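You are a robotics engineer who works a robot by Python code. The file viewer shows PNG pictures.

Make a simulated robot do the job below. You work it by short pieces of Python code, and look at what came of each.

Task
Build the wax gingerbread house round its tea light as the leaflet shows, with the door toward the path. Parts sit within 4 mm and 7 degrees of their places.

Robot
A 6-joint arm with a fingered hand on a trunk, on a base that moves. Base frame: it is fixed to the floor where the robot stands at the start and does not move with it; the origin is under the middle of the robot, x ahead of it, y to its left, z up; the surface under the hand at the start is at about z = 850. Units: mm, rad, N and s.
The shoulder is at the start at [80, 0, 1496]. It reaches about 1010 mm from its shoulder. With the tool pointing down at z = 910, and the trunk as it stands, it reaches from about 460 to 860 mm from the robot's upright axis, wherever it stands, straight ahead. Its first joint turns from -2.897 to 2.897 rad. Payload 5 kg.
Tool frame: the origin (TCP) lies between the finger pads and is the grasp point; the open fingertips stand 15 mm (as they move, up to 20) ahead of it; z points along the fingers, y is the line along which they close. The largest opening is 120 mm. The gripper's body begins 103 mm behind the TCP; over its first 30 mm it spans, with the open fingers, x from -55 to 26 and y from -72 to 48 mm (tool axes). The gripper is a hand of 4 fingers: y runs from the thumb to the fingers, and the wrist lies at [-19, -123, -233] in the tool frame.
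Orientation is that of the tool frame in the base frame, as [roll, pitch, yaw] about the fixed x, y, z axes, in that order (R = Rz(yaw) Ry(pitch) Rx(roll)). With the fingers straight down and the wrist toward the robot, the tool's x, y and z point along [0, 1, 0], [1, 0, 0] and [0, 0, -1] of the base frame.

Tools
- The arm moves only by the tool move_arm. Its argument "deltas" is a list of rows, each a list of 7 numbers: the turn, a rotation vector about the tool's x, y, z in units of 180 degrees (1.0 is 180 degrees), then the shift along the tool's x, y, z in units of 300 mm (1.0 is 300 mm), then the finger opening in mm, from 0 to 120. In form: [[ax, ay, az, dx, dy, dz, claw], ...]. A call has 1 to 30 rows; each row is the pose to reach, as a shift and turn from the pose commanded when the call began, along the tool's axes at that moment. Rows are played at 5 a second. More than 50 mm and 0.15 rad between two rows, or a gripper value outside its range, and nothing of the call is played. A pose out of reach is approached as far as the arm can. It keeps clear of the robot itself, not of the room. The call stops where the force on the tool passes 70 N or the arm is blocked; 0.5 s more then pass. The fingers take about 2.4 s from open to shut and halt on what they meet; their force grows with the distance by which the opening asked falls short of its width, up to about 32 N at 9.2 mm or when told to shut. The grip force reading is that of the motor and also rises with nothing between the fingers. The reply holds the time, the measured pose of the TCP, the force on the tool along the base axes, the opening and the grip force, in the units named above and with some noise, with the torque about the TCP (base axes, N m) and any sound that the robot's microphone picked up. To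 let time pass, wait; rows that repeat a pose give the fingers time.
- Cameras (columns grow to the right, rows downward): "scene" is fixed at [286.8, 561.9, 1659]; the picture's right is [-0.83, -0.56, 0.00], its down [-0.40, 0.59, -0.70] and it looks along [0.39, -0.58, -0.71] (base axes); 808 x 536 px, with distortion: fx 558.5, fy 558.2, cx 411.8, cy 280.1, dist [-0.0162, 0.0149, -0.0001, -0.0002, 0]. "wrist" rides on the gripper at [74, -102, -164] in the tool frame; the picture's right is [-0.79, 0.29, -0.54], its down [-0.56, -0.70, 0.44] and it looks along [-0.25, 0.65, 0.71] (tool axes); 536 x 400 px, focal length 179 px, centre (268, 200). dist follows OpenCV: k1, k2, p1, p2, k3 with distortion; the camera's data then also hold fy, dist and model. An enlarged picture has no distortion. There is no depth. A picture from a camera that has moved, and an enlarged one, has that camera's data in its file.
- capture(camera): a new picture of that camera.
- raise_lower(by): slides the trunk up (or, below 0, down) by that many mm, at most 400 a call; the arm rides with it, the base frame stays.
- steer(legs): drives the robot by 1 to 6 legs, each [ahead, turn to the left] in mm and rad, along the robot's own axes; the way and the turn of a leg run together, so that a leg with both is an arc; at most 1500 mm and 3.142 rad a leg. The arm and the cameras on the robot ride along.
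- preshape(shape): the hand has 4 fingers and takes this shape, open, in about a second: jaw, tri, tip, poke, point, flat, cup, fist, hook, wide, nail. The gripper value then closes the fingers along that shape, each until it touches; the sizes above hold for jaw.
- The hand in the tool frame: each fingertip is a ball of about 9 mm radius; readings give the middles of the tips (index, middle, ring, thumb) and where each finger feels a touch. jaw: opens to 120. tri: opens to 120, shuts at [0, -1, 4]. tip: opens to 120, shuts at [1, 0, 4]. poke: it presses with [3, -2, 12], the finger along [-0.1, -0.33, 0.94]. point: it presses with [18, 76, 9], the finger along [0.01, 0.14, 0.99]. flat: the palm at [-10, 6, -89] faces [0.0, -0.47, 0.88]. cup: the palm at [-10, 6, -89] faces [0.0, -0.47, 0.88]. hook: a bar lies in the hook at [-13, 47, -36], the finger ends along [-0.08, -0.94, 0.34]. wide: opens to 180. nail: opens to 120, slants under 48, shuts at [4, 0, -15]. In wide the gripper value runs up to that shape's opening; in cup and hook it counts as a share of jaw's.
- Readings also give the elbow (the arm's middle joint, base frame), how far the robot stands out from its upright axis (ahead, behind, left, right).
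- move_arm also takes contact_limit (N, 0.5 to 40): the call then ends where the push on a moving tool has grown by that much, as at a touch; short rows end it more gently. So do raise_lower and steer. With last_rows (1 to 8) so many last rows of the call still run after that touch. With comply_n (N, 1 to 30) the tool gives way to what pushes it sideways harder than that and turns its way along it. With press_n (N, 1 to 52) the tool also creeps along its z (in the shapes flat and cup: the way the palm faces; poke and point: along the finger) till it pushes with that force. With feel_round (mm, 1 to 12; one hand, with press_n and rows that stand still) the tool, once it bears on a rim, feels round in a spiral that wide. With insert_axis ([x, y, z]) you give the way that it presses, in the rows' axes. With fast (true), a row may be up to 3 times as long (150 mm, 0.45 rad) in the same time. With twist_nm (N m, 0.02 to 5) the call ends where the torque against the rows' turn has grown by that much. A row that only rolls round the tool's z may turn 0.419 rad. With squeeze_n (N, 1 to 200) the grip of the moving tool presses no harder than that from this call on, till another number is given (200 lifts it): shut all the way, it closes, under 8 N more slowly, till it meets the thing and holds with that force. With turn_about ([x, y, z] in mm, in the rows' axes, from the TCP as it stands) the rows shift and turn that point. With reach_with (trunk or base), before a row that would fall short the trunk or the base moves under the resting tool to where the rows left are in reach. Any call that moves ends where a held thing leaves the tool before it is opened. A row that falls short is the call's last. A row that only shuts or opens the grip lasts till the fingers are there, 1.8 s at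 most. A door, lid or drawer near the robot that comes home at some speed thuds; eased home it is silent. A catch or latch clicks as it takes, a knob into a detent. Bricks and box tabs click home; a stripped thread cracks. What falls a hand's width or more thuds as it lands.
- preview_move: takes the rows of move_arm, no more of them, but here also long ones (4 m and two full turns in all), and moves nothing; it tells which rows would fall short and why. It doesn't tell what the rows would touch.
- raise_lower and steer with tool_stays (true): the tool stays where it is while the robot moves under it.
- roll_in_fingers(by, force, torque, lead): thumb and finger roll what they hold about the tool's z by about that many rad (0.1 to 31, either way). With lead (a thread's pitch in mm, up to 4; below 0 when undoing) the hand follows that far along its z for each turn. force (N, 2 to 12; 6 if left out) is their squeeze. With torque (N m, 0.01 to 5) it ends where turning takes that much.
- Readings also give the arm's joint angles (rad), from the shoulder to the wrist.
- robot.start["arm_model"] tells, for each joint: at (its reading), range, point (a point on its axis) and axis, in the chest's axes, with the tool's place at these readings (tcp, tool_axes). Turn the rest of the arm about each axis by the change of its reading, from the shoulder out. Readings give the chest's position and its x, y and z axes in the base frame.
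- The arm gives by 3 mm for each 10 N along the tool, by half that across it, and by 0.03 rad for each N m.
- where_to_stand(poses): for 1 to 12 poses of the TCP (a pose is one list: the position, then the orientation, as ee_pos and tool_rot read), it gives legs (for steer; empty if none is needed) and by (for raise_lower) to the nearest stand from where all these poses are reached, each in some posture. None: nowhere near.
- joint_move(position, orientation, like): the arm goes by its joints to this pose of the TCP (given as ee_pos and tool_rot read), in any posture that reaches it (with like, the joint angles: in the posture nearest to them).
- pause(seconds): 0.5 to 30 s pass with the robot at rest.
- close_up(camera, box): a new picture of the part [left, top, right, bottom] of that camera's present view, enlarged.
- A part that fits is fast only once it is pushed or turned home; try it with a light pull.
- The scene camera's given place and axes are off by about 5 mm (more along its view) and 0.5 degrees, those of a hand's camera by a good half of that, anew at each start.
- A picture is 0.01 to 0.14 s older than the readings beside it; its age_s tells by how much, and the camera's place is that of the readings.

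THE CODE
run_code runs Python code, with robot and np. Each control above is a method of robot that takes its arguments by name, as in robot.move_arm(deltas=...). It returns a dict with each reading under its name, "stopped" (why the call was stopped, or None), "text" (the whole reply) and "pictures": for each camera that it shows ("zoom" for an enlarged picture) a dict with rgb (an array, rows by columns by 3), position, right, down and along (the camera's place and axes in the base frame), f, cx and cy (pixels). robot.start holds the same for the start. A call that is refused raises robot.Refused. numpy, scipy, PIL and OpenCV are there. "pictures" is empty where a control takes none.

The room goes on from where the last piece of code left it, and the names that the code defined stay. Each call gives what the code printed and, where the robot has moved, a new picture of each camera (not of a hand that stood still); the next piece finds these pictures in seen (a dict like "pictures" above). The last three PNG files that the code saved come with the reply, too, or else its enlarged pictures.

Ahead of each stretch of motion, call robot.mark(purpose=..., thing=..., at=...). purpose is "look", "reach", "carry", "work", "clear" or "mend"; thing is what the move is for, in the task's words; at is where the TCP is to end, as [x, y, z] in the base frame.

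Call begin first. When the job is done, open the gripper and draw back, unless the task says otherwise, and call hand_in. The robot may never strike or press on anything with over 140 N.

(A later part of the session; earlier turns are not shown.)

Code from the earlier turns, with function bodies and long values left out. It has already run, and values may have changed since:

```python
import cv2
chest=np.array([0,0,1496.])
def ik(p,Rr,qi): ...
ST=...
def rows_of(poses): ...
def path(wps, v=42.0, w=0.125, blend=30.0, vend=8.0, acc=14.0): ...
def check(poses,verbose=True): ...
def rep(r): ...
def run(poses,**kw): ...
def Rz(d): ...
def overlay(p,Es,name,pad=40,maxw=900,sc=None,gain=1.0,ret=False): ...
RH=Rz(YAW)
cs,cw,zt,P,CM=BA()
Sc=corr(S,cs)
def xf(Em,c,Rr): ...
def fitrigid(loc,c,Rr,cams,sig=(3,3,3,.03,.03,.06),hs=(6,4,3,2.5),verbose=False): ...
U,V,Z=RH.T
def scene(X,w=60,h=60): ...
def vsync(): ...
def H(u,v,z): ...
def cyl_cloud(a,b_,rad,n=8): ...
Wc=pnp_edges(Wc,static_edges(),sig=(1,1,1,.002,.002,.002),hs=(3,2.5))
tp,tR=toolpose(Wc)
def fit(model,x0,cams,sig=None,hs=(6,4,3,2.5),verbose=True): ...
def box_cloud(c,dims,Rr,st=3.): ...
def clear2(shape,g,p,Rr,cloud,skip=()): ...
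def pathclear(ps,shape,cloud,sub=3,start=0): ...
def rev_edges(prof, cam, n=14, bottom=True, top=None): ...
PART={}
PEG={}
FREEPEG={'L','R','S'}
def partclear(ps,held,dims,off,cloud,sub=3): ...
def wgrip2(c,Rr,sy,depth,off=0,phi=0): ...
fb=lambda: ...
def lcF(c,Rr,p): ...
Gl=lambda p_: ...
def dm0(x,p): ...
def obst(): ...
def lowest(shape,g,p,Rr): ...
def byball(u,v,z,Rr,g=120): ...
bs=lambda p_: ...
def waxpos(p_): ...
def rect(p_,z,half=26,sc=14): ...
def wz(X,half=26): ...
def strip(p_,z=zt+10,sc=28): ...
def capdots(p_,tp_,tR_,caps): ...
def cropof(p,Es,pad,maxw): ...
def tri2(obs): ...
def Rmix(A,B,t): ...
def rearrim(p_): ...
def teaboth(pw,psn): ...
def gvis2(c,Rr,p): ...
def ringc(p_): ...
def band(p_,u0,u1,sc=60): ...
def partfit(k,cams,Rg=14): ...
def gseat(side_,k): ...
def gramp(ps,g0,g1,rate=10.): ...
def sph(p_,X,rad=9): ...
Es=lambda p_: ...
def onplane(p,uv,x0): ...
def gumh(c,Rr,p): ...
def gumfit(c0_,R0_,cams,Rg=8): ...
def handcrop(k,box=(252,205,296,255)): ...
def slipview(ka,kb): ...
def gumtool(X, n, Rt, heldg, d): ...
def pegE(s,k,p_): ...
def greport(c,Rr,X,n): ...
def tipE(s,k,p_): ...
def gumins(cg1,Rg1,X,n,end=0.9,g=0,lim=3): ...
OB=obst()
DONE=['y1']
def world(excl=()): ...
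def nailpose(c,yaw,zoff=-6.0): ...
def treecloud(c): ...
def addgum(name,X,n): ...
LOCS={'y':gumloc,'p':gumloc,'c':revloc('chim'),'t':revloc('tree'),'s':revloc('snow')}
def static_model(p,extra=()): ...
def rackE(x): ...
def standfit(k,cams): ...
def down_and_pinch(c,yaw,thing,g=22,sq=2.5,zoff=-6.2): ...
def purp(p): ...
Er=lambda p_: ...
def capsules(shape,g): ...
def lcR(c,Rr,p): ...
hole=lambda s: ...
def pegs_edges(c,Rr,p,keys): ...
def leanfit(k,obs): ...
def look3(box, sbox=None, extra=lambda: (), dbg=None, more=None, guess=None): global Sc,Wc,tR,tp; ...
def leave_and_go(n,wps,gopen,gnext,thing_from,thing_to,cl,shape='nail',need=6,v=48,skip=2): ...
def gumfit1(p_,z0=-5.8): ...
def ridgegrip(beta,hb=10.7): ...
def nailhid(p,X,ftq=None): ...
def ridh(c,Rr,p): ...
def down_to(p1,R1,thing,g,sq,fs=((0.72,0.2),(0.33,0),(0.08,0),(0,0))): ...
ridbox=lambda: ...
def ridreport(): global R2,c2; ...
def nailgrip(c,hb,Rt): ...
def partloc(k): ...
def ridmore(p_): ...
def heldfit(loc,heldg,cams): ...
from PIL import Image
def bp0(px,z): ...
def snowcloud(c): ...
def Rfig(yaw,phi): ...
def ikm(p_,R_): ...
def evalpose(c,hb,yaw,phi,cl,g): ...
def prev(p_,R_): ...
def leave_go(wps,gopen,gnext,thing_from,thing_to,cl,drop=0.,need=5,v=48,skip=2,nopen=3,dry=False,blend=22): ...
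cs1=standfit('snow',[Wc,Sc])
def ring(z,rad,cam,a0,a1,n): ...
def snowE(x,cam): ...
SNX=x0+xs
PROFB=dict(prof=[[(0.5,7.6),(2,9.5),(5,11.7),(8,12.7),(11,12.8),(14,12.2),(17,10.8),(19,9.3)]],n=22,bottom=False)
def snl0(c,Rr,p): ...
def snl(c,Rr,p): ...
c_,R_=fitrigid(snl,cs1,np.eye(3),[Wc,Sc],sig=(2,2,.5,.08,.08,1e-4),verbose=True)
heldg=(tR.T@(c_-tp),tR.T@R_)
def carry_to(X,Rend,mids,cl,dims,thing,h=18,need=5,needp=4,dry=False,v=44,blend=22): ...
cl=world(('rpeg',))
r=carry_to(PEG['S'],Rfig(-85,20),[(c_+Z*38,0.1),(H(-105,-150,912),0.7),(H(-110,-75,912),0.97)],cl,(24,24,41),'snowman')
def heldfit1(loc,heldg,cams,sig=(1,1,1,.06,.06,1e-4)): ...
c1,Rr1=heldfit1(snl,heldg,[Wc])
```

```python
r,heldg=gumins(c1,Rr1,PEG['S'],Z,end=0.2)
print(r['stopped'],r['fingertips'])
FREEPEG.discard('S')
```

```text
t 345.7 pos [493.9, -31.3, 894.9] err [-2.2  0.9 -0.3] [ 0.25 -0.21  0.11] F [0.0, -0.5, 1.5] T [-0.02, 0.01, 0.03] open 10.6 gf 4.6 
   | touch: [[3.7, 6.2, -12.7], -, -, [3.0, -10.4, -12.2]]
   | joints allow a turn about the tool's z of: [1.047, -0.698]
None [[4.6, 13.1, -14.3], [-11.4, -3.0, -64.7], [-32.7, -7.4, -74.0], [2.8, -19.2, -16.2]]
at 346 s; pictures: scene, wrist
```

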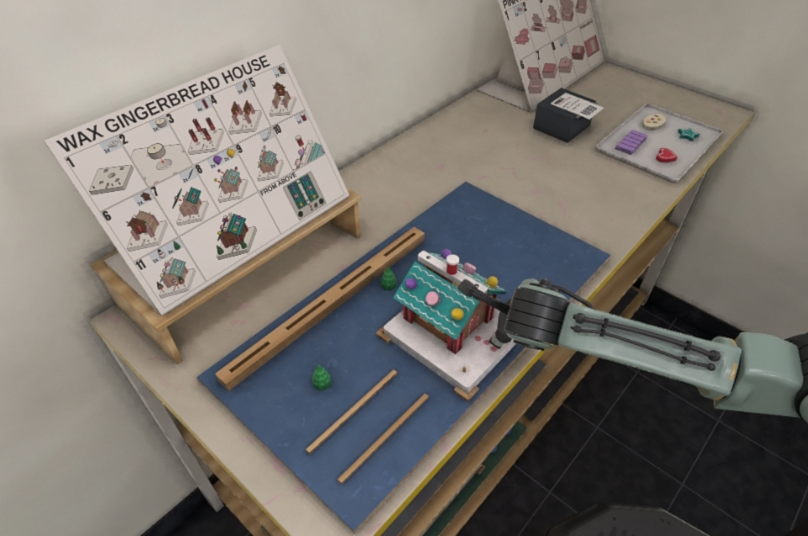

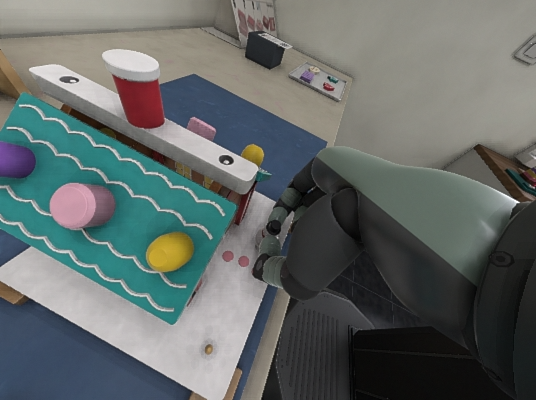

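```python
look3([0,50,330,400],guess=ST['p'].copy(),more=ridmore)
c2,Rr2=heldfit1(snl,heldg,[Wc]);greport(c2,Rr2,PEG['S'],Z)
overlay(Wc,[xf(snl(c2,Rr2,Wc),c2,Rr2)],'b.png',maxw=700,pad=100)
# the tree on the left, from the scene camera
St=scene(PART['tree2']+Z*22,50,50)
tl0=LOCS['t']
ct,_=fitrigid(tl0,PART['tree2'],np.eye(3),[St],sig=(3,3,.15,1e-4,1e-4,1e-4),verbose=True);print(ct-PART['tree2'])
overlay(St,[xf(tl0(ct,np.eye(3),St),ct,np.eye(3))],'a.png',maxw=700,pad=50)
```

```text
W116 291 inl 0.71 tool [-94.95 -34.39 895.64] - ee [ 2.42 -1.18  0.74] - cmd [ 0.19 -0.25  0.4 ]
fit [ 0.07  0.21  0.27  0.   -0.   -0.  ] sd [0.16 0.49 0.62 0.01 0.01 0.  ] inl 0.77
in tool [-3.28 -2.61  8.46] axis in tool [ 0.29  0.   -0.96] was [-3.67 -2.12  9.1 ] [ 0.29  0.01 -0.96]
foot offset (u,across,normal) [0.41 0.3  1.31] axis [-0.3 -0. ]
fit [ 0.5  -0.55  0.   -0.   -0.    0.  ] sd [0.18 0.16 0.15 0.   0.   0.  ] inl 0.69
[ 0.5  -0.55  0.  ]
at 346 s; pictures: b.png, a.png
```

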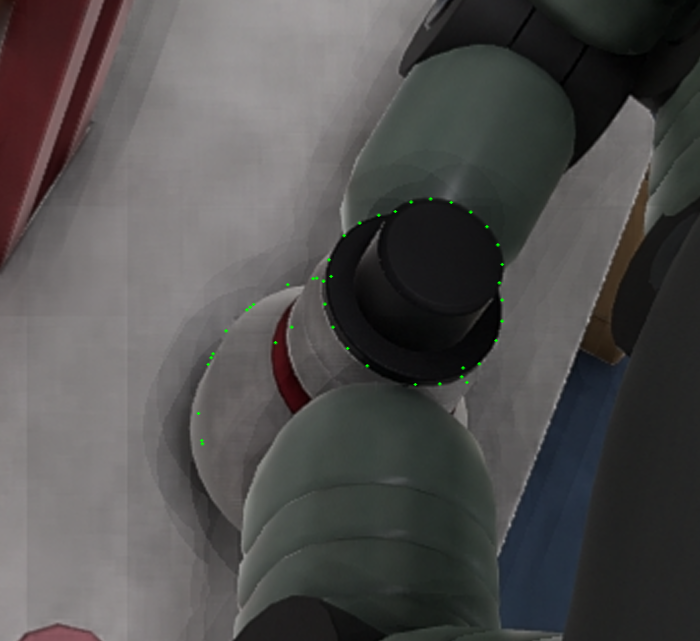

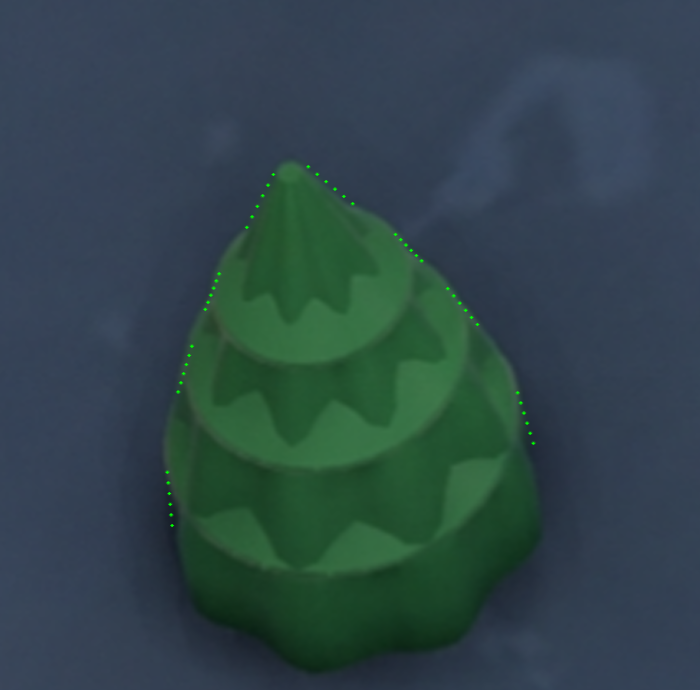

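```python
def treeE(x,cam):
    z1,r1,z2,r2,z3,r3,za=x
    return np.vstack([ring(z1,r1,cam,-85,85,16),ring(z2,r2,cam,-95,95,14),ring(z3,r3,cam,-115,115,12),ring(za,1.2,cam,120,240,3)])
c0=ct.copy();cams=[St,CM['W112']];x0=np.array([12,14.3,23.5,11.3,34,7.9,49.5])
xs=fit(lambda x,p,i:xf(treeE(x0+x[:7],p['position']-c0),c0+np.r_[x[7:],0],np.eye(3)),np.zeros(9),cams,(2,1,2,1,2,1,1,1,1),(10,8,6,4,3,2.5),True);TRX=x0+xs[:7];ct=c0+np.r_[xs[7:],0];print(TRX,ct)
for p,nm in zip(cams,('a.png','b.png')): overlay(p,[xf(treeE(TRX,p['position']-ct),ct,np.eye(3))],nm,maxw=600,pad=60)
OB['snowS']=snowcloud(PEG['S']);OB['pegs']=np.vstack([cyl_cloud(PEG[k],PEG[k]+Z*12,1.5,4) for k in 'RL']);OB['tree2']=treecloud(ct)
Rt2=Rfig(-52,16);pT,_=nailgrip(ct,10.3,Rt2)
cl=world(('rpeg',))
wps=[(tp+Z*34-U*5,tR,26),(H(-115,20,945),Rmix(tR,Rt2,0.05),38),(H(-70,135,945),Rmix(tR,Rt2,0.45),38),(pT+Z*72-V*12-U*12,Rmix(tR,Rt2,0.97),38),(pT+Z*27,Rt2,38)]
r=leave_go(wps,25,38,'snowman','tree (left)',cl,drop=0.7,need=4,dry=True)
```

```text
fit [ 1.08  0.64  0.43  0.48 -0.2   0.23 -0.32 -0.41  0.46] sd [0.34 0.17 0.32 0.16 0.21 0.09 0.27 0.1  0.07] inl 0.82
[13.08 14.94 23.93 11.78 33.8   8.13 49.18] [703.99 213.74 863.35]
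rows 12 ikerr 0.00 maxdq 0.15 margin 0.24 [-0.51  0.53  0.    0.85 -0.7  -1.18  1.85]
[1.1, 7.3, 18.9, 13.2, -1.5, 3.7, 30.5, 48.4, 44.3, 22.8, 13.1, 9.3]
NOT RUN
at 346 s; pictures: a.png, b.png
```

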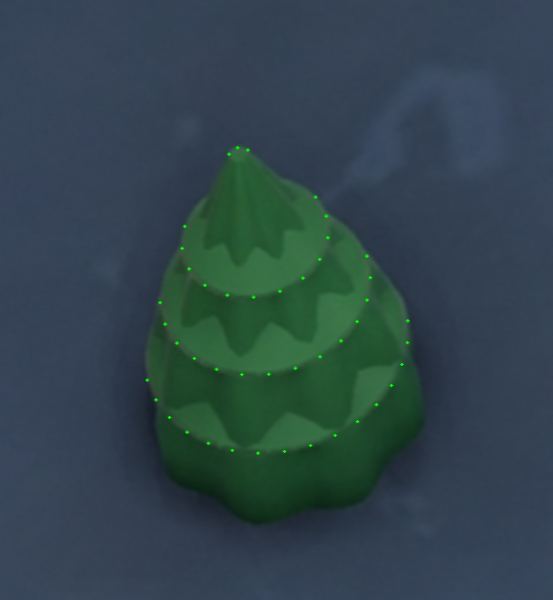

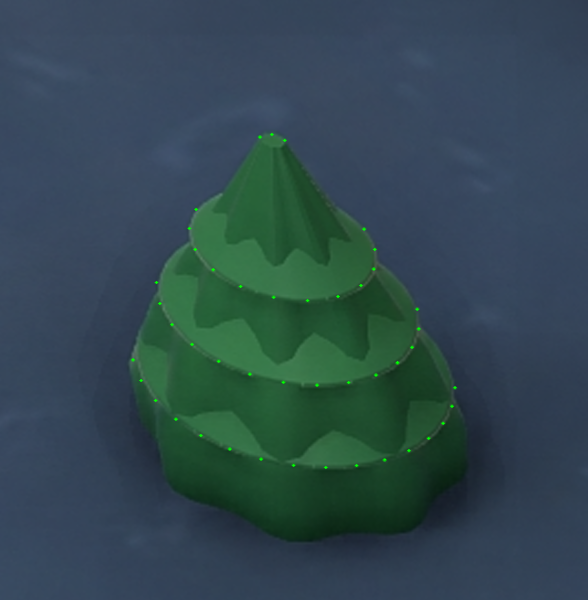

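```python
wps=[(tp+Z*34-U*5,tR,26),(H(-118,30,945),Rmix(tR,Rt2,0.0),38),(H(-98,150,945),Rmix(tR,Rt2,0.35),38),(pT+Z*68-V*8-U*20,Rmix(tR,Rt2,0.97),38),(pT+Z*27,Rt2,38)]
r=leave_go(wps,25,38,'snowman','tree (left)',cl,drop=0.7,need=8)
```

```text
rows 12 ikerr 0.00 maxdq 0.15 margin 0.19 [-0.51  0.53  0.    0.85 -0.7  -1.18  1.85]
[1.2, 6.9, 20.0, 26.9, 21.1, 23.6, 40.2, 55.8, 48.5, 24.8, 15.1, 9.3]
t 347.3 pos [492.2, -31.5, 894.0] err [-4.1  1.  -0.9] [0.33 0.1  0.12] F [0.6, 0.2, -0.5] T [-0.02, 0.02, -0.01] open 27.1 gf 0.1 
   | joints allow a turn about the tool's z of: [1.047, -0.698]
t 350.2 pos [701.2, 213.8, 882.9] err [-4.1  0.8 -1.8] [ 0.13  0.49 -0.41] F [-0.2, -0.5, -1.0] T [0.01, -0.01, 0.0] open 38.8 gf 0.1 
   | joints allow a turn about the tool's z of: [0.349, -1.222]
[[2.7, 29.5, -15.0], [-11.8, -4.5, -55.1], [-33.2, -7.5, -65.3], [2.6, -29.0, -16.8]]
at 350 s; pictures: scene, wrist
```

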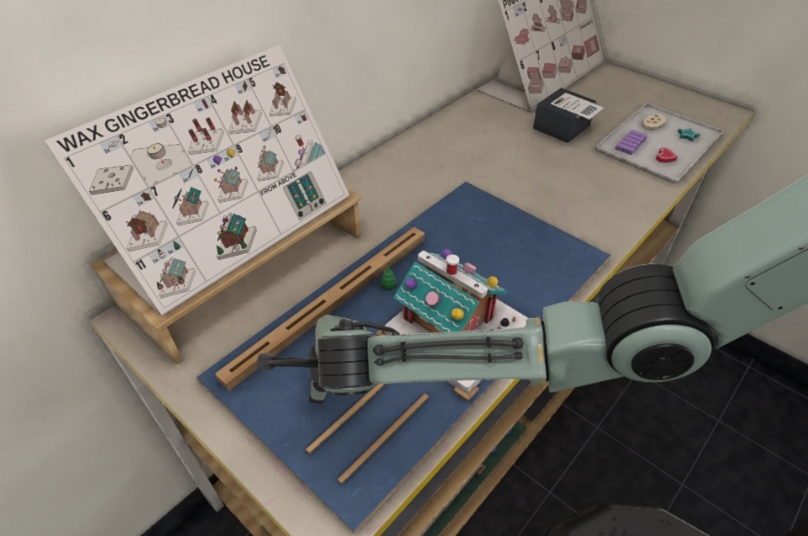

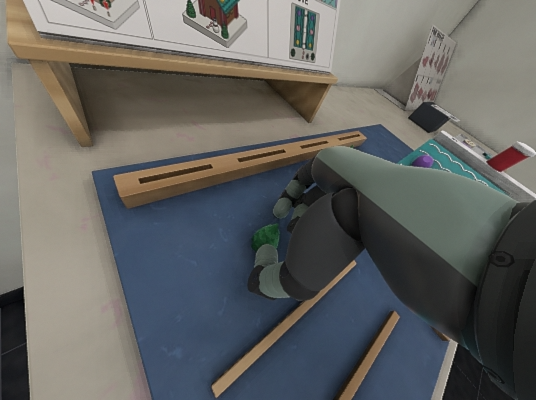

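```python
def trl0(c,Rr,p): 
    cam=Rr.T@(p['position']-c);return np.vstack([treeE(TRX,cam),rev_edges([[(37,5.9),(48,1.7)]],cam,n=5,bottom=False)])
def trl(c,Rr,p):
    E=trl0(c,Rr,p);return E[~nailhid(p,E[:,:3]@Rr.T+c)]
PART['tree2']=ct
look3([90,110,400,330],guess=ST['p'].copy(),more=lambda p:xf(trl(ct,np.eye(3),p),ct,np.eye(3)),dbg='a.png')
ct2,_=fitrigid(trl,ct,np.eye(3),[Wc],sig=(3,3,.15,1e-4,1e-4,1e-4),verbose=True);print(ct2-ct,tR.T@(ct2-tp))
overlay(Wc,[xf(trl(ct2,np.eye(3),Wc),ct2,np.eye(3))],'b.png',maxw=600,pad=100)
Sn=scene(PEG['S']+Z*22,50,50);overlay(Sn,[xf(snl0(PEG['S'],np.eye(3),Sn),PEG['S'],np.eye(3))],'c.png',maxw=600,pad=60)
```

```text
W117 75 inl 0.80 tool [ 80.69 237.65 884.11] - ee [4.11 1.06 1.21] - cmd [ 0.04  1.87 -0.62]
fit [-0.01  0.01  0.   -0.    0.   -0.  ] sd [0.09 0.12 0.15 0.   0.   0.  ] inl 0.64
[-0.01  0.01  0.  ] [-7.32  0.39 19.5 ]
at 350 s; pictures: a.png, b.png, c.png
```

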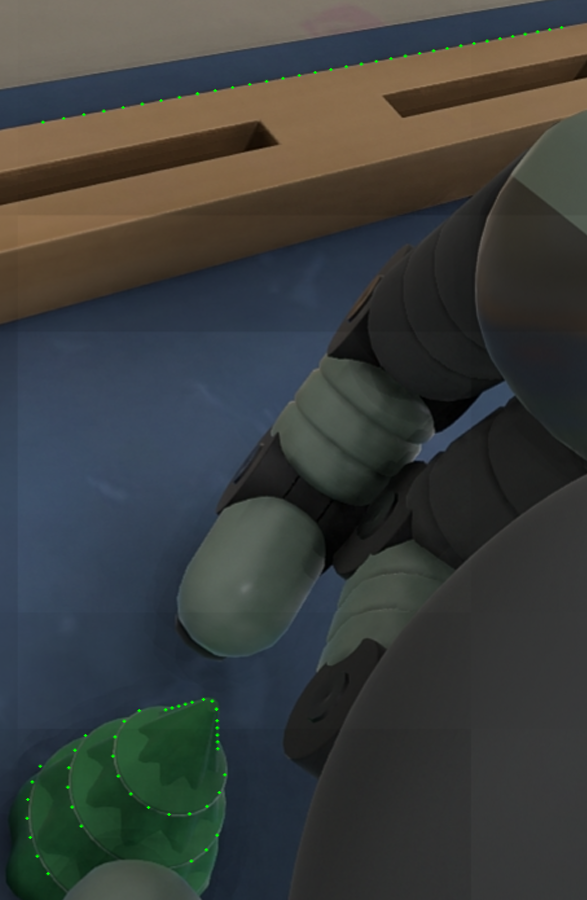

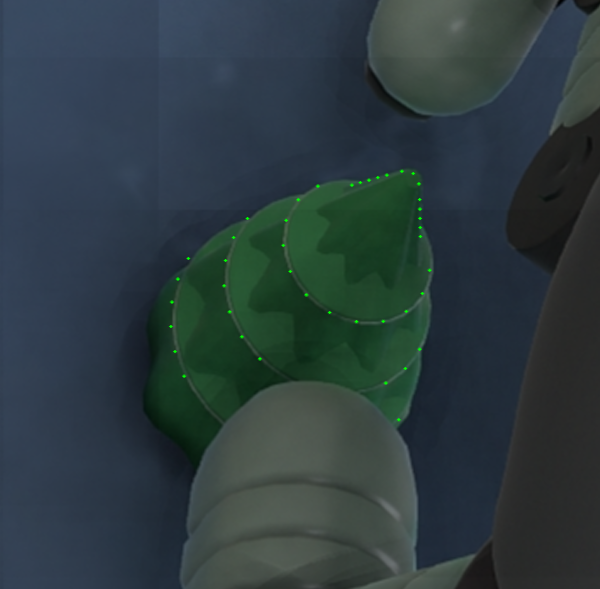

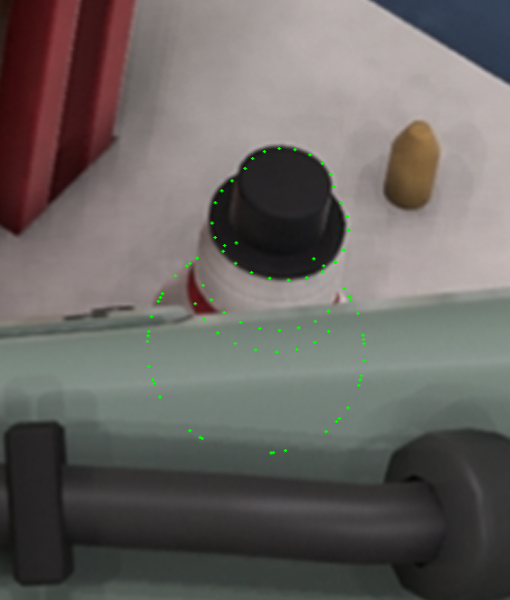

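```python
def treegrip(c,hb,Rt): return c+Z*hb-Rt@[3.1,-0.8,-15.5],Rt
p1,R1=treegrip(ct2,10.3,Rt2)
print(clear2('nail',38,p1,R1,world(('tree2','rpeg'))))
r=down_to(p1,R1,'tree (left)',38,4.5);print(r['fingertips'])
```

```text
(72.3, 13)
t 352.9 pos [702.3, 212.9, 856.2] err [-3.2 -0.8 -1.7] [0.12 0.29 0.08] F [0.2, -0.7, -0.3] T [0.02, -0.02, 0.03] open 23.5 gf 4.4 
   | touch: [[1.7, 13.5, -12.9], -, -, [4.0, -14.7, -13.0]]
   | joints allow a turn about the tool's z of: [0.175, -1.047]
[[4.1, 20.0, -15.4], [-12.5, -3.6, -62.9], [-33.5, -8.2, -71.5], [3.1, -23.1, -16.1]]
at 353 s; pictures: scene, wrist
```

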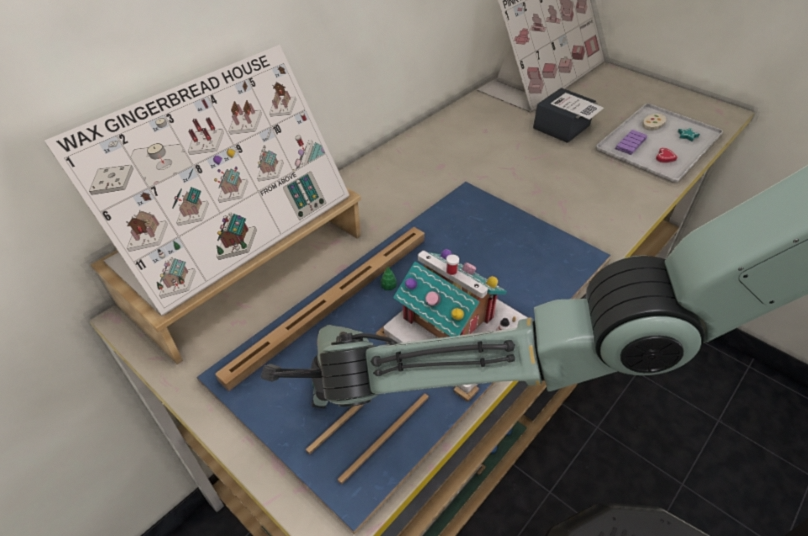

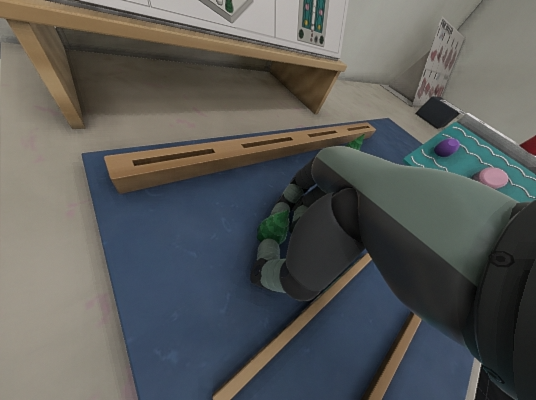

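```python
DONE.append('tree2')
look3([90,110,400,330],guess=ST['p'].copy())
c_,R_=fitrigid(trl,ct2,np.eye(3),[Wc],sig=(2,2,.4,.06,.06,1e-4),hs=(8,6,4,3,2.5),verbose=True);print(c_-ct2,R_[:,2])
heldg=(tR.T@(c_-tp),tR.T@R_);print(heldg[0],heldg[1][:,2])
overlay(Wc,[xf(trl(c_,R_,Wc),c_,R_)],'a.png',maxw=700,pad=100)
cl=world(('rpeg',));OB['batt']=np.vstack([box_cloud(H(u_,230,868),(10,180,10),RH,4.) for u_ in (0.7,-69.5)]);cl=world(('rpeg',))
midsL=[(c_+Z*36-U*6,0.08),(H(-85,165,912),0.8),(H(-104,100,910),1.0)]
r=carry_to(PEG['L'],Rfig(-88,16),midsL,cl,(28,28,46),'tree (left)',dry=True)
```

```text
W118 49 inl 1.00 tool [ 81.24 236.68 858.12] - ee [3.44 0.93 1.92] - cmd [0.24 0.1  0.22]
fit [-0.16 -0.58  0.06  0.01 -0.   -0.  ] sd [0.2  0.27 0.37 0.01 0.01 0.  ] inl 0.71
[-0.16 -0.58  0.06] [-0.   -0.01  1.  ]
[-0.46 -0.45 -5.63] [ 0.27  0.   -0.96]
rows 10 ikerr 0.00 maxdq 0.15 margin 0.19 [-0.51  0.09  0.    1.53 -0.68 -1.77  2.17]
[31.0, 36.7, 32.9, 32.1, 36.7, 32.4, 21.1, 13.3, 10.8, 12.0] 
 [56.1, 50.3, 30.9, 31.0, 34.3, 36.9, 28.7, 12.7, 8.0, 6.0]
NOT RUN
at 353 s; pictures: a.png
```

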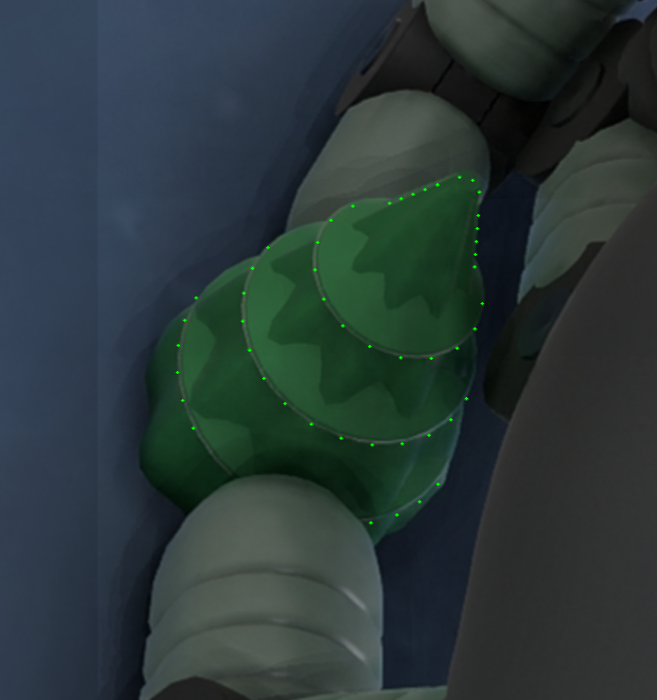

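```python
midsL=[(c_+Z*36-U*6,0.08),(H(-88,165,912),0.85),(H(-108,100,910),1.0)]
r=carry_to(PEG['L'],Rfig(-88,16),midsL,cl,(28,28,46),'tree (left)',v=42);print(r['fingertips'])
```

```text
rows 10 ikerr 0.00 maxdq 0.15 margin 0.18 [-0.51  0.09  0.    1.53 -0.68 -1.77  2.17]
[31.1, 36.9, 32.5, 32.2, 37.2, 34.8, 23.7, 14.2, 11.0, 12.1] 
 [56.0, 49.4, 30.5, 31.1, 34.5, 36.9, 29.1, 13.4, 8.0, 6.0]
t 355.2 pos [512.6, 69.7, 896.1] err [-1.9 -2.7 -1.8] [-0.29 -0.19  0.03] F [0.4, -0.4, 0.3] T [0.03, -0.01, 0.01] open 23.4 gf 5.0 
   | touch: [[2.4, 14.4, -13.9], -, -, [4.6, -15.0, -12.7]]
   | joints allow a turn about the tool's z of: [0.698, -1.396]
[[4.1, 20.0, -15.4], [-12.4, -3.2, -66.2], [-32.9, -5.6, -75.3], [3.1, -23.1, -16.1]]
at 355 s; pictures: scene, wrist
```

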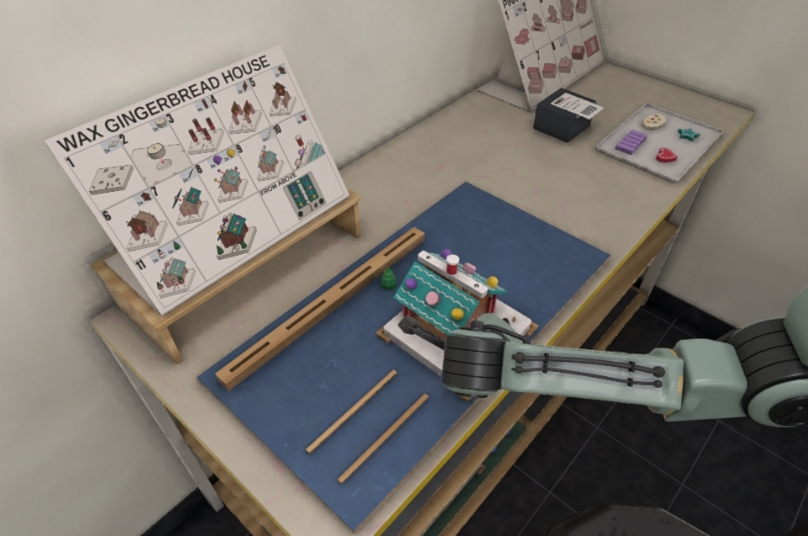

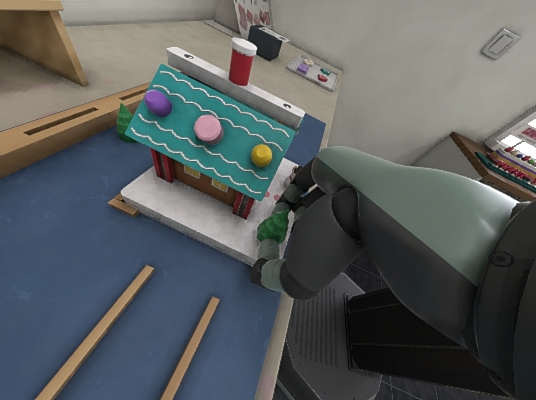

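```python
FREEPEG.discard('L')
look3([0,35,330,300],guess=ST['p'].copy(),more=ridmore,dbg='a.png')
c1,Rr1=heldfit1(trl,heldg,[Wc],sig=(.7,.7,.7,.05,.05,1e-4));greport(c1,Rr1,PEG['L'],Z)
overlay(Wc,[xf(trl(c1,Rr1,Wc),c1,Rr1)],'b.png',maxw=700,pad=100)
p2,R2=gumtool(PEG['L'],Z,tR,(tR.T@(c1-tp),tR.T@Rr1),0.3);print([clear2('nail',g,p2,R2,cl[cl[:,2]>886.5]) for g in (25,36)])
```

```text
W119 311 inl 0.55 tool [-89.98  70.01 896.93] - ee [2.   0.72 0.83] - cmd [ 0.06 -1.93 -0.96]
fit [ 0.08  0.24  0.08  0.01 -0.   -0.  ] sd [0.2  0.32 0.55 0.01 0.01 0.  ] inl 0.69
in tool [-0.71 -1.15 -5.95] axis in tool [ 0.28  0.03 -0.96] was [-0.46 -0.45 -5.63] [ 0.27  0.   -0.96]
foot offset (u,across,normal) [-0.08 -1.2  17.25] axis [ 0.8 -1.1]
[(8.4, 0), (13.9, 0)]
at 355 s; pictures: a.png, b.png
```

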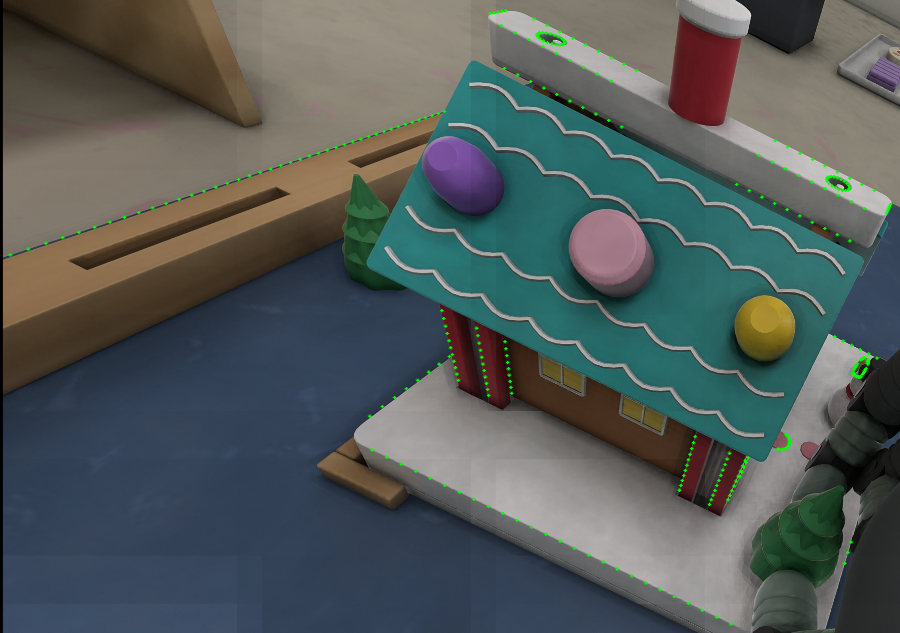

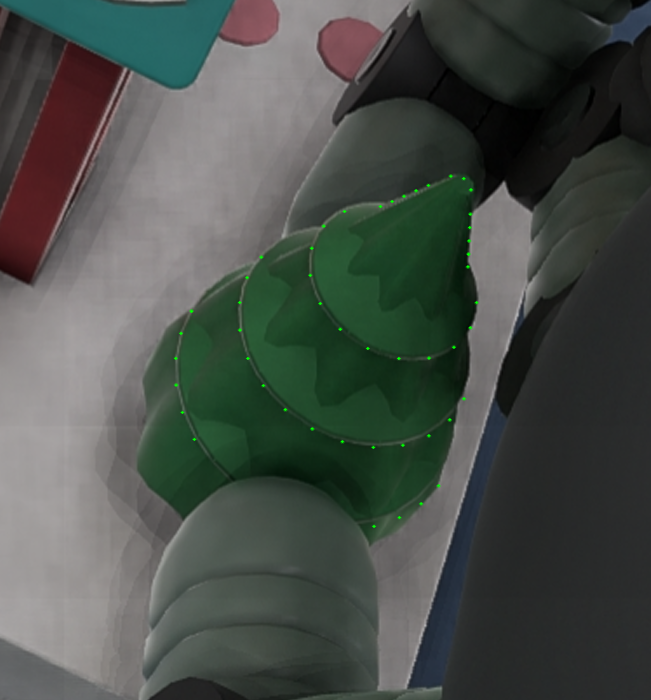

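```python
c1=(c1+tp+tR@heldg[0])/2;Rr1=Rmix(Rr1,tR@heldg[1],0.6);greport(c1,Rr1,PEG['L'],Z)
r,heldg=gumins(c1,Rr1,PEG['L'],Z,end=0.6)
print(r['stopped'],r['fingertips'])
```

```text
foot offset (u,across,normal) [ 0.1  -1.54 17.14] axis [ 0.1 -0.3]
t 356.7 pos [512.4, 72.6, 879.2] err [-2.3  0.7 -1.2] [ 0.21  0.35 -0.03] F [0.0, -0.6, -0.8] T [0.0, -0.02, 0.01] open 23.4 gf 5.0 
   | touch: [[2.0, 13.8, -13.6], -, -, [3.5, -14.8, -13.0]]
   | joints allow a turn about the tool's z of: [0.873, -1.571]
None [[4.1, 20.0, -15.4], [-12.4, -3.2, -66.2], [-32.9, -5.6, -75.3], [3.1, -23.1, -16.1]]
at 357 s; pictures: scene, wrist
```

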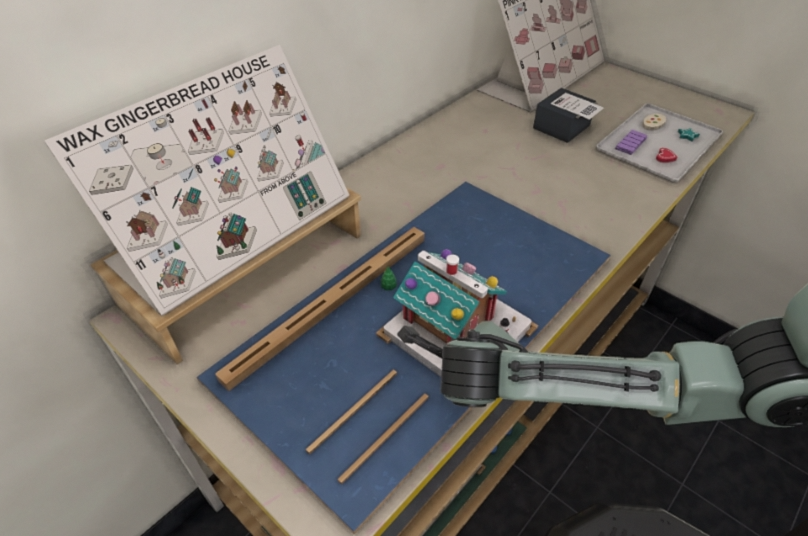

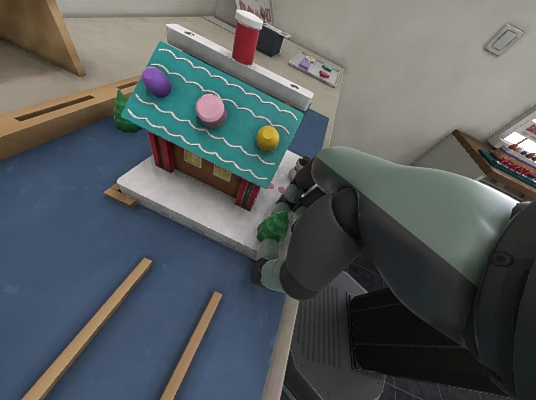

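```python
look3([0,10,330,300],guess=ST['p'].copy(),more=ridmore)
c2,Rr2=heldfit1(trl,heldg,[Wc],sig=(.7,.7,.7,.05,.05,1e-4));greport(c2,Rr2,PEG['L'],Z)
St1=scene(PART['tree1']+Z*22,50,50)
ct1,_=fitrigid(trl0,PART['tree1'],np.eye(3),[St1],sig=(3,3,.15,1e-4,1e-4,1e-4),verbose=True);print(ct1-PART['tree1'])
overlay(St1,[xf(trl0(ct1,np.eye(3),St1),ct1,np.eye(3))],'a.png',maxw=600,pad=70)
vsync()
for yaw,phi in ((-84,1),(-81,1)):
    Rt1=Rfig(yaw,phi);pT1,_=treegrip(ct1,10.3,Rt1)
    hs_=(200,160,140,120,100,80,60,40,20,0)
    t=robot.preview_move(deltas=rows_of([(pT1+Z*h,Rt1,38) for h in hs_]))['text'];print(yaw,hs_,t.split('\n')[0])
    print([round(float(ik(pT1+Z*h,Rt1,[-0.2,0.5,0,0.8,-0.5,-1.3,1.8])[0][3]),2) for h in hs_])
print(ST['last']['chest position'])
```

```text
W120 321 inl 0.58 tool [-90.15  71.69 880.24] - ee [ 2.25 -0.48  1.04] - cmd [-0.06  0.18 -0.16]
fit [-0.03 -0.12 -0.27  0.   -0.   -0.  ] sd [0.2  0.32 0.57 0.01 0.01 0.  ] inl 0.71
in tool [-0.67 -0.19 -5.19] axis in tool [ 0.28  0.01 -0.96] was [-0.58 -0.8  -5.79] [ 0.28  0.01 -0.96]
foot offset (u,across,normal) [ 0.01 -0.45 -0.16] axis [-0.   0.1]
fit [-0.33  0.3   0.    0.    0.   -0.  ] sd [0.13 0.16 0.15 0.   0.   0.  ] inl 0.91
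[-0.33  0.3   0.  ]
-84 (200, 160, 140, 120, 100, 80, 60, 40, 20, 0) would fall short: row 7, 8, 9, 10 (row 7: the arm is stretched; short by 4.0 mm and 0.0 rad; the last pose is in reach with the trunk moved by -200.0 mm; with reach_with the robot looks for a place from which the rows are in reach)
[1.0, 0.89, 0.81, 0.73, 0.62, 0.46, 0.21, 0.21, 0.21, 0.21]
-81 (200, 160, 140, 120, 100, 80, 60, 40, 20, 0) would fall short: row 8, 9, 10 (row 8: the arm is stretched; short by 13.0 mm and 0.0 rad; the last pose is in reach with the trunk moved by -200.0 mm; with reach_with the robot looks for a place from which the rows are in reach)
[1.04, 0.93, 0.86, 0.79, 0.69, 0.56, 0.33, 0.21, 0.21, 0.21]
[-0.1, -0.5, 1540.7]
at 357 s; pictures: scene, wrist, a.png
```

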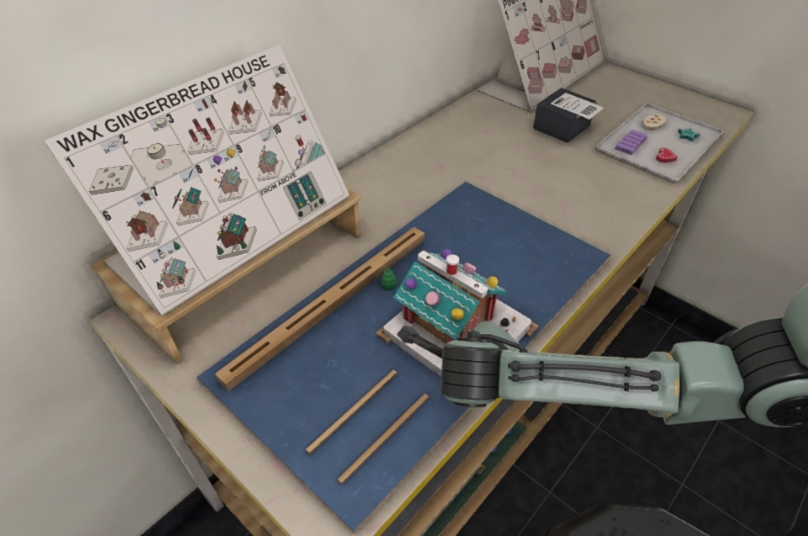

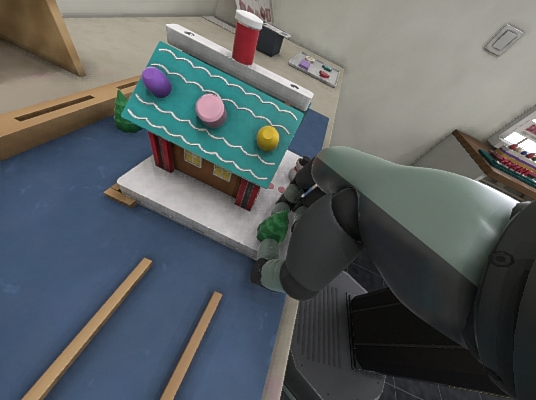

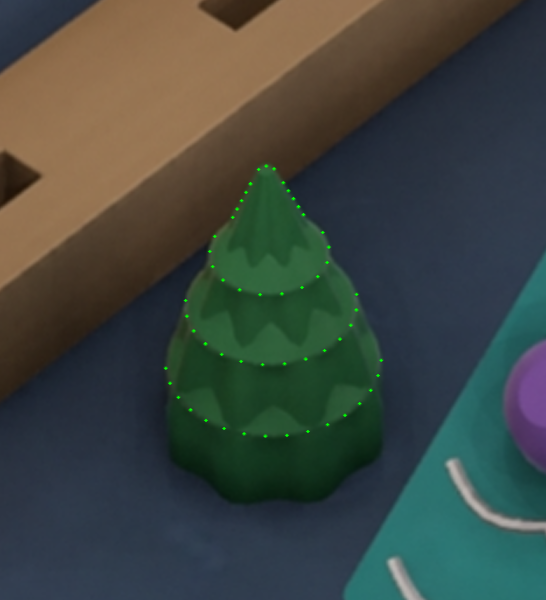

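```python
PART['tree1']=ct1;OB['tree1']=treecloud(ct1);OB['treeL']=treecloud(PEG['L']);OB['pegs']=cyl_cloud(PEG['R'],PEG['R']+Z*12,1.5,4)
Rt1=Rfig(-84,1);pT1,_=treegrip(ct1,10.3,Rt1)
cl=world(('rpeg',))
chest[2]-=110
print('pick',ikm(pT1,Rt1),'R',ikm(*treegrip(PEG['R'],10.3,Rfig(-35,1))),ikm(*treegrip(PEG['R']+Z*90,10.3,Rfig(-35,1))))
chest[2]+=110
print([clear2('nail',38,pT1+Z*h,Rt1,world(('rpeg','tree1'))) for h in (137,110,80,50,27,0)],[clear2('nail',38,pT1+Z*h,Rt1,OB['tree1']) for h in (50,27,0)])
wps=[(tp+Z*55-U*8,tR,36),(H(-92,125,985),Rmix(tR,Rfig(-80,16),1),38),(H(40,125,1000),Rfig(-80,10),38),(H(146,50,1000),Rfig(-83,2),38),(pT1+Z*137,Rt1,38)]
r=leave_go(wps,36,38,'tree (left)','tree (behind the house)',cl,drop=0,need=8,dry=True,blend=30)
```

```text
pick (0, -0.44, 5) R (0, -0.46, 3) (0, -0.27, 3)
[(49.7, 12), (37.9, 12), (34.8, 11), (24.5, 16), (17.1, 16), (14.7, 3)] [(18.4, 4), (10.0, 4), (2.8, 8)]
rows 12 ikerr 0.00 maxdq 0.22 margin 0.09 [-0.14  0.76  0.    0.8  -0.64 -1.65  1.72]
[3.7, 10.8, 15.6, 20.3, 28.1, 35.9, 31.6, 33.3, 43.6, 47.6, 48.8, 49.0]
NOT RUN
at 357 s; pictures: none, as the robot has not moved
```

```python
Rt1=Rfig(-85,3);pT1,_=treegrip(ct1,10.3,Rt1)
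print([clear2('nail',38,pT1+Z*h,Rt1,world(('rpeg','tree1'))) for h in (137,110,80,50,27,0)],[clear2('nail',38,pT1+Z*h,Rt1,OB['tree1']) for h in (50,27,0)])
wps=[(tp+Z*55-U*8,Rfig(-85,20),36),(H(-88,125,985),Rfig(-72,22),38),(H(40,125,1000),Rfig(-75,12),38),(H(146,50,1000),Rfig(-83,4),38),(pT1+Z*133,Rt1,38)]
r=leave_go(wps,36,38,'tree (left)','tree (behind the house)',cl,drop=0,need=8,blend=30)
if r and not r['stopped']:
    print(r['chest position'])
    robot.mark(purpose='reach',thing='tree (behind the house)',at=pT1.tolist())
    z0=r['ee_pos'][2];r=robot.raise_lower(by=-100);ST['p']=ST['p']-Z*100;rep(r);chest[2]=r['chest position'][2];print(r['chest position'],r['ee_pos'][2]-z0)
```

```text
[(47.8, 12), (36.3, 12), (33.4, 11), (20.6, 16), (13.3, 16), (11.9, 16)] [(18.4, 4), (10.0, 4), (3.1, 4)]
rows 12 ikerr 0.00 maxdq 0.22 margin 0.23 [-0.14  0.74  0.    0.82 -0.64 -1.63  1.76]
[3.7, 10.9, 13.2, 15.8, 27.8, 36.0, 31.7, 34.5, 41.6, 45.1, 45.3, 45.1]
t 358.2 pos [512.4, 72.7, 879.6] err [-2.3  0.6 -0.6] [0.09 0.21 0.02] F [0.4, -0.7, 0.5] T [0.03, 0.01, 0.0] open 36.0 gf 0.0 
   | mean force: [-0.07, -0.03, -0.07]
   | joints allow a turn about the tool's z of: [0.873, -1.571]
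t 361.1 pos [739.5, -31.2, 989.3] err [-1.9  1.4 -2. ] [ 0.1   0.25 -0.05] F [-0.5, -0.5, -0.3] T [-0.02, 0.0, -0.01] open 36.9 gf 0.1 
   | joints allow a turn about the tool's z of: [0.175, -3.142]
[[3.5, 27.6, -14.8], [-11.9, -4.0, -55.2], [-32.9, -8.0, -66.3], [0.8, -28.9, -16.4]]
[0.2, -0.5, 1540.7]
t 362.9 pos [739.6, -32.0, 890.5] err [-1.8  0.6 -0.8] [ 0.1   0.19 -0.05] F [0.5, -0.9, 0.2] T [-0.01, 0.01, 0.05] open 36.9 gf 0.1 
[-0.4, 0.2, 1441.2] -98.79999999999995
at 363 s; pictures: scene, wrist
```

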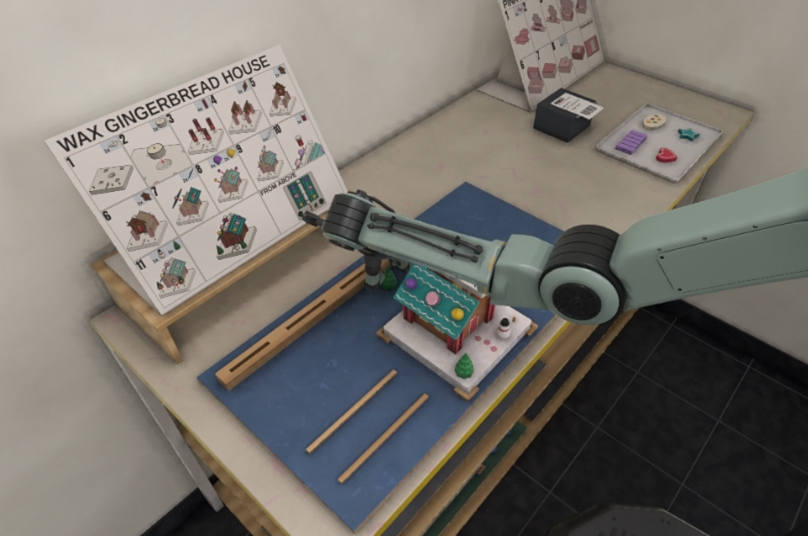

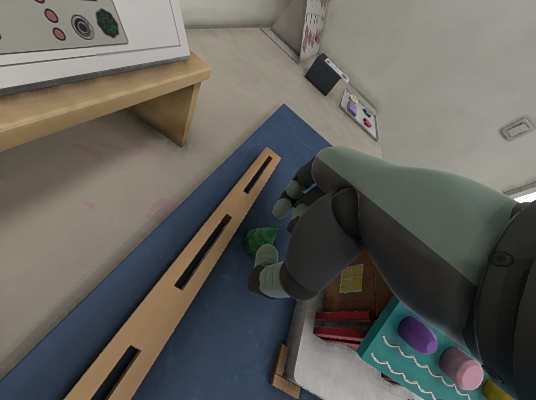

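```python
look3([60,130,450,400],sbox=[345,215,450,310],guess=ST['p'].copy(),more=lambda p:xf(trl(ct1,np.eye(3),p),ct1,np.eye(3)),dbg='a.png')
ct3,_=fitrigid(trl,ct1,np.eye(3),[Wc,Sc],sig=(3,3,.15,1e-4,1e-4,1e-4),verbose=True);print(ct3-ct1,tR.T@(ct3-tp))
Image.fromarray(cv2.resize(Sc['rgb'],None,fx=1.4,fy=1.4,interpolation=cv2.INTER_CUBIC)).save('b.png')
vsync();p1,R1=treegrip(ct3,10.3,Rt1)
print(robot.preview_move(deltas=rows_of([(p1,R1,38)]))['text'])
print(clear2('nail',38,p1,R1,world(('tree1','rpeg'))),clear2('nail',38,tp,tR,world(('tree1','rpeg'))))
for k,X in (('L',PEG['L']),('S',PEG['S'])):
    Sx=scene(X+Z*22,50,50);lf=trl0 if k=='L' else snl0
    a_,b_=fitrigid(lf,X,np.eye(3),[Sx],sig=(2,2,.5,.05,.05,1e-4),verbose=True);greport(a_,b_,X,Z)
```

```text
W121 166 inl 0.72 tool [149.03  -3.32 890.45] - ee [ 2.67 -0.87 -0.05] - cmd [ 0.9  -0.28 -0.82]
fit [-0.21  0.26  0.02  0.    0.   -0.  ] sd [0.07 0.1  0.12 0.   0.   0.  ] inl 0.66
[-0.21  0.26  0.02] [-0.22 -1.42 26.83]
every row is in reach
fingertips at the last pose, as now bent (base frame): [[739.0, -59.0, 872.0], [723.0, -26.0, 913.0], [702.0, -22.0, 922.0], [740.0, -2.0, 874.0]]
(11.6, 16) (15.5, 16)
fit [ 0.67 -0.57 -0.01 -0.02 -0.01 -0.  ] sd [0.34 0.46 0.49 0.01 0.01 0.  ] inl 0.73
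foot offset (u,across,normal) [ 0.73 -0.48 -0.01] axis [-0.5  1. ]
fit [-0.03  1.28 -0.04  0.04  0.01 -0.  ] sd [0.22 0.44 0.49 0.01 0.01 0.  ] inl 0.81
foot offset (u,across,normal) [-0.2   1.27 -0.04] axis [ 1.1 -2. ]
at 363 s; pictures: scene, wrist, a.png, b.png
```

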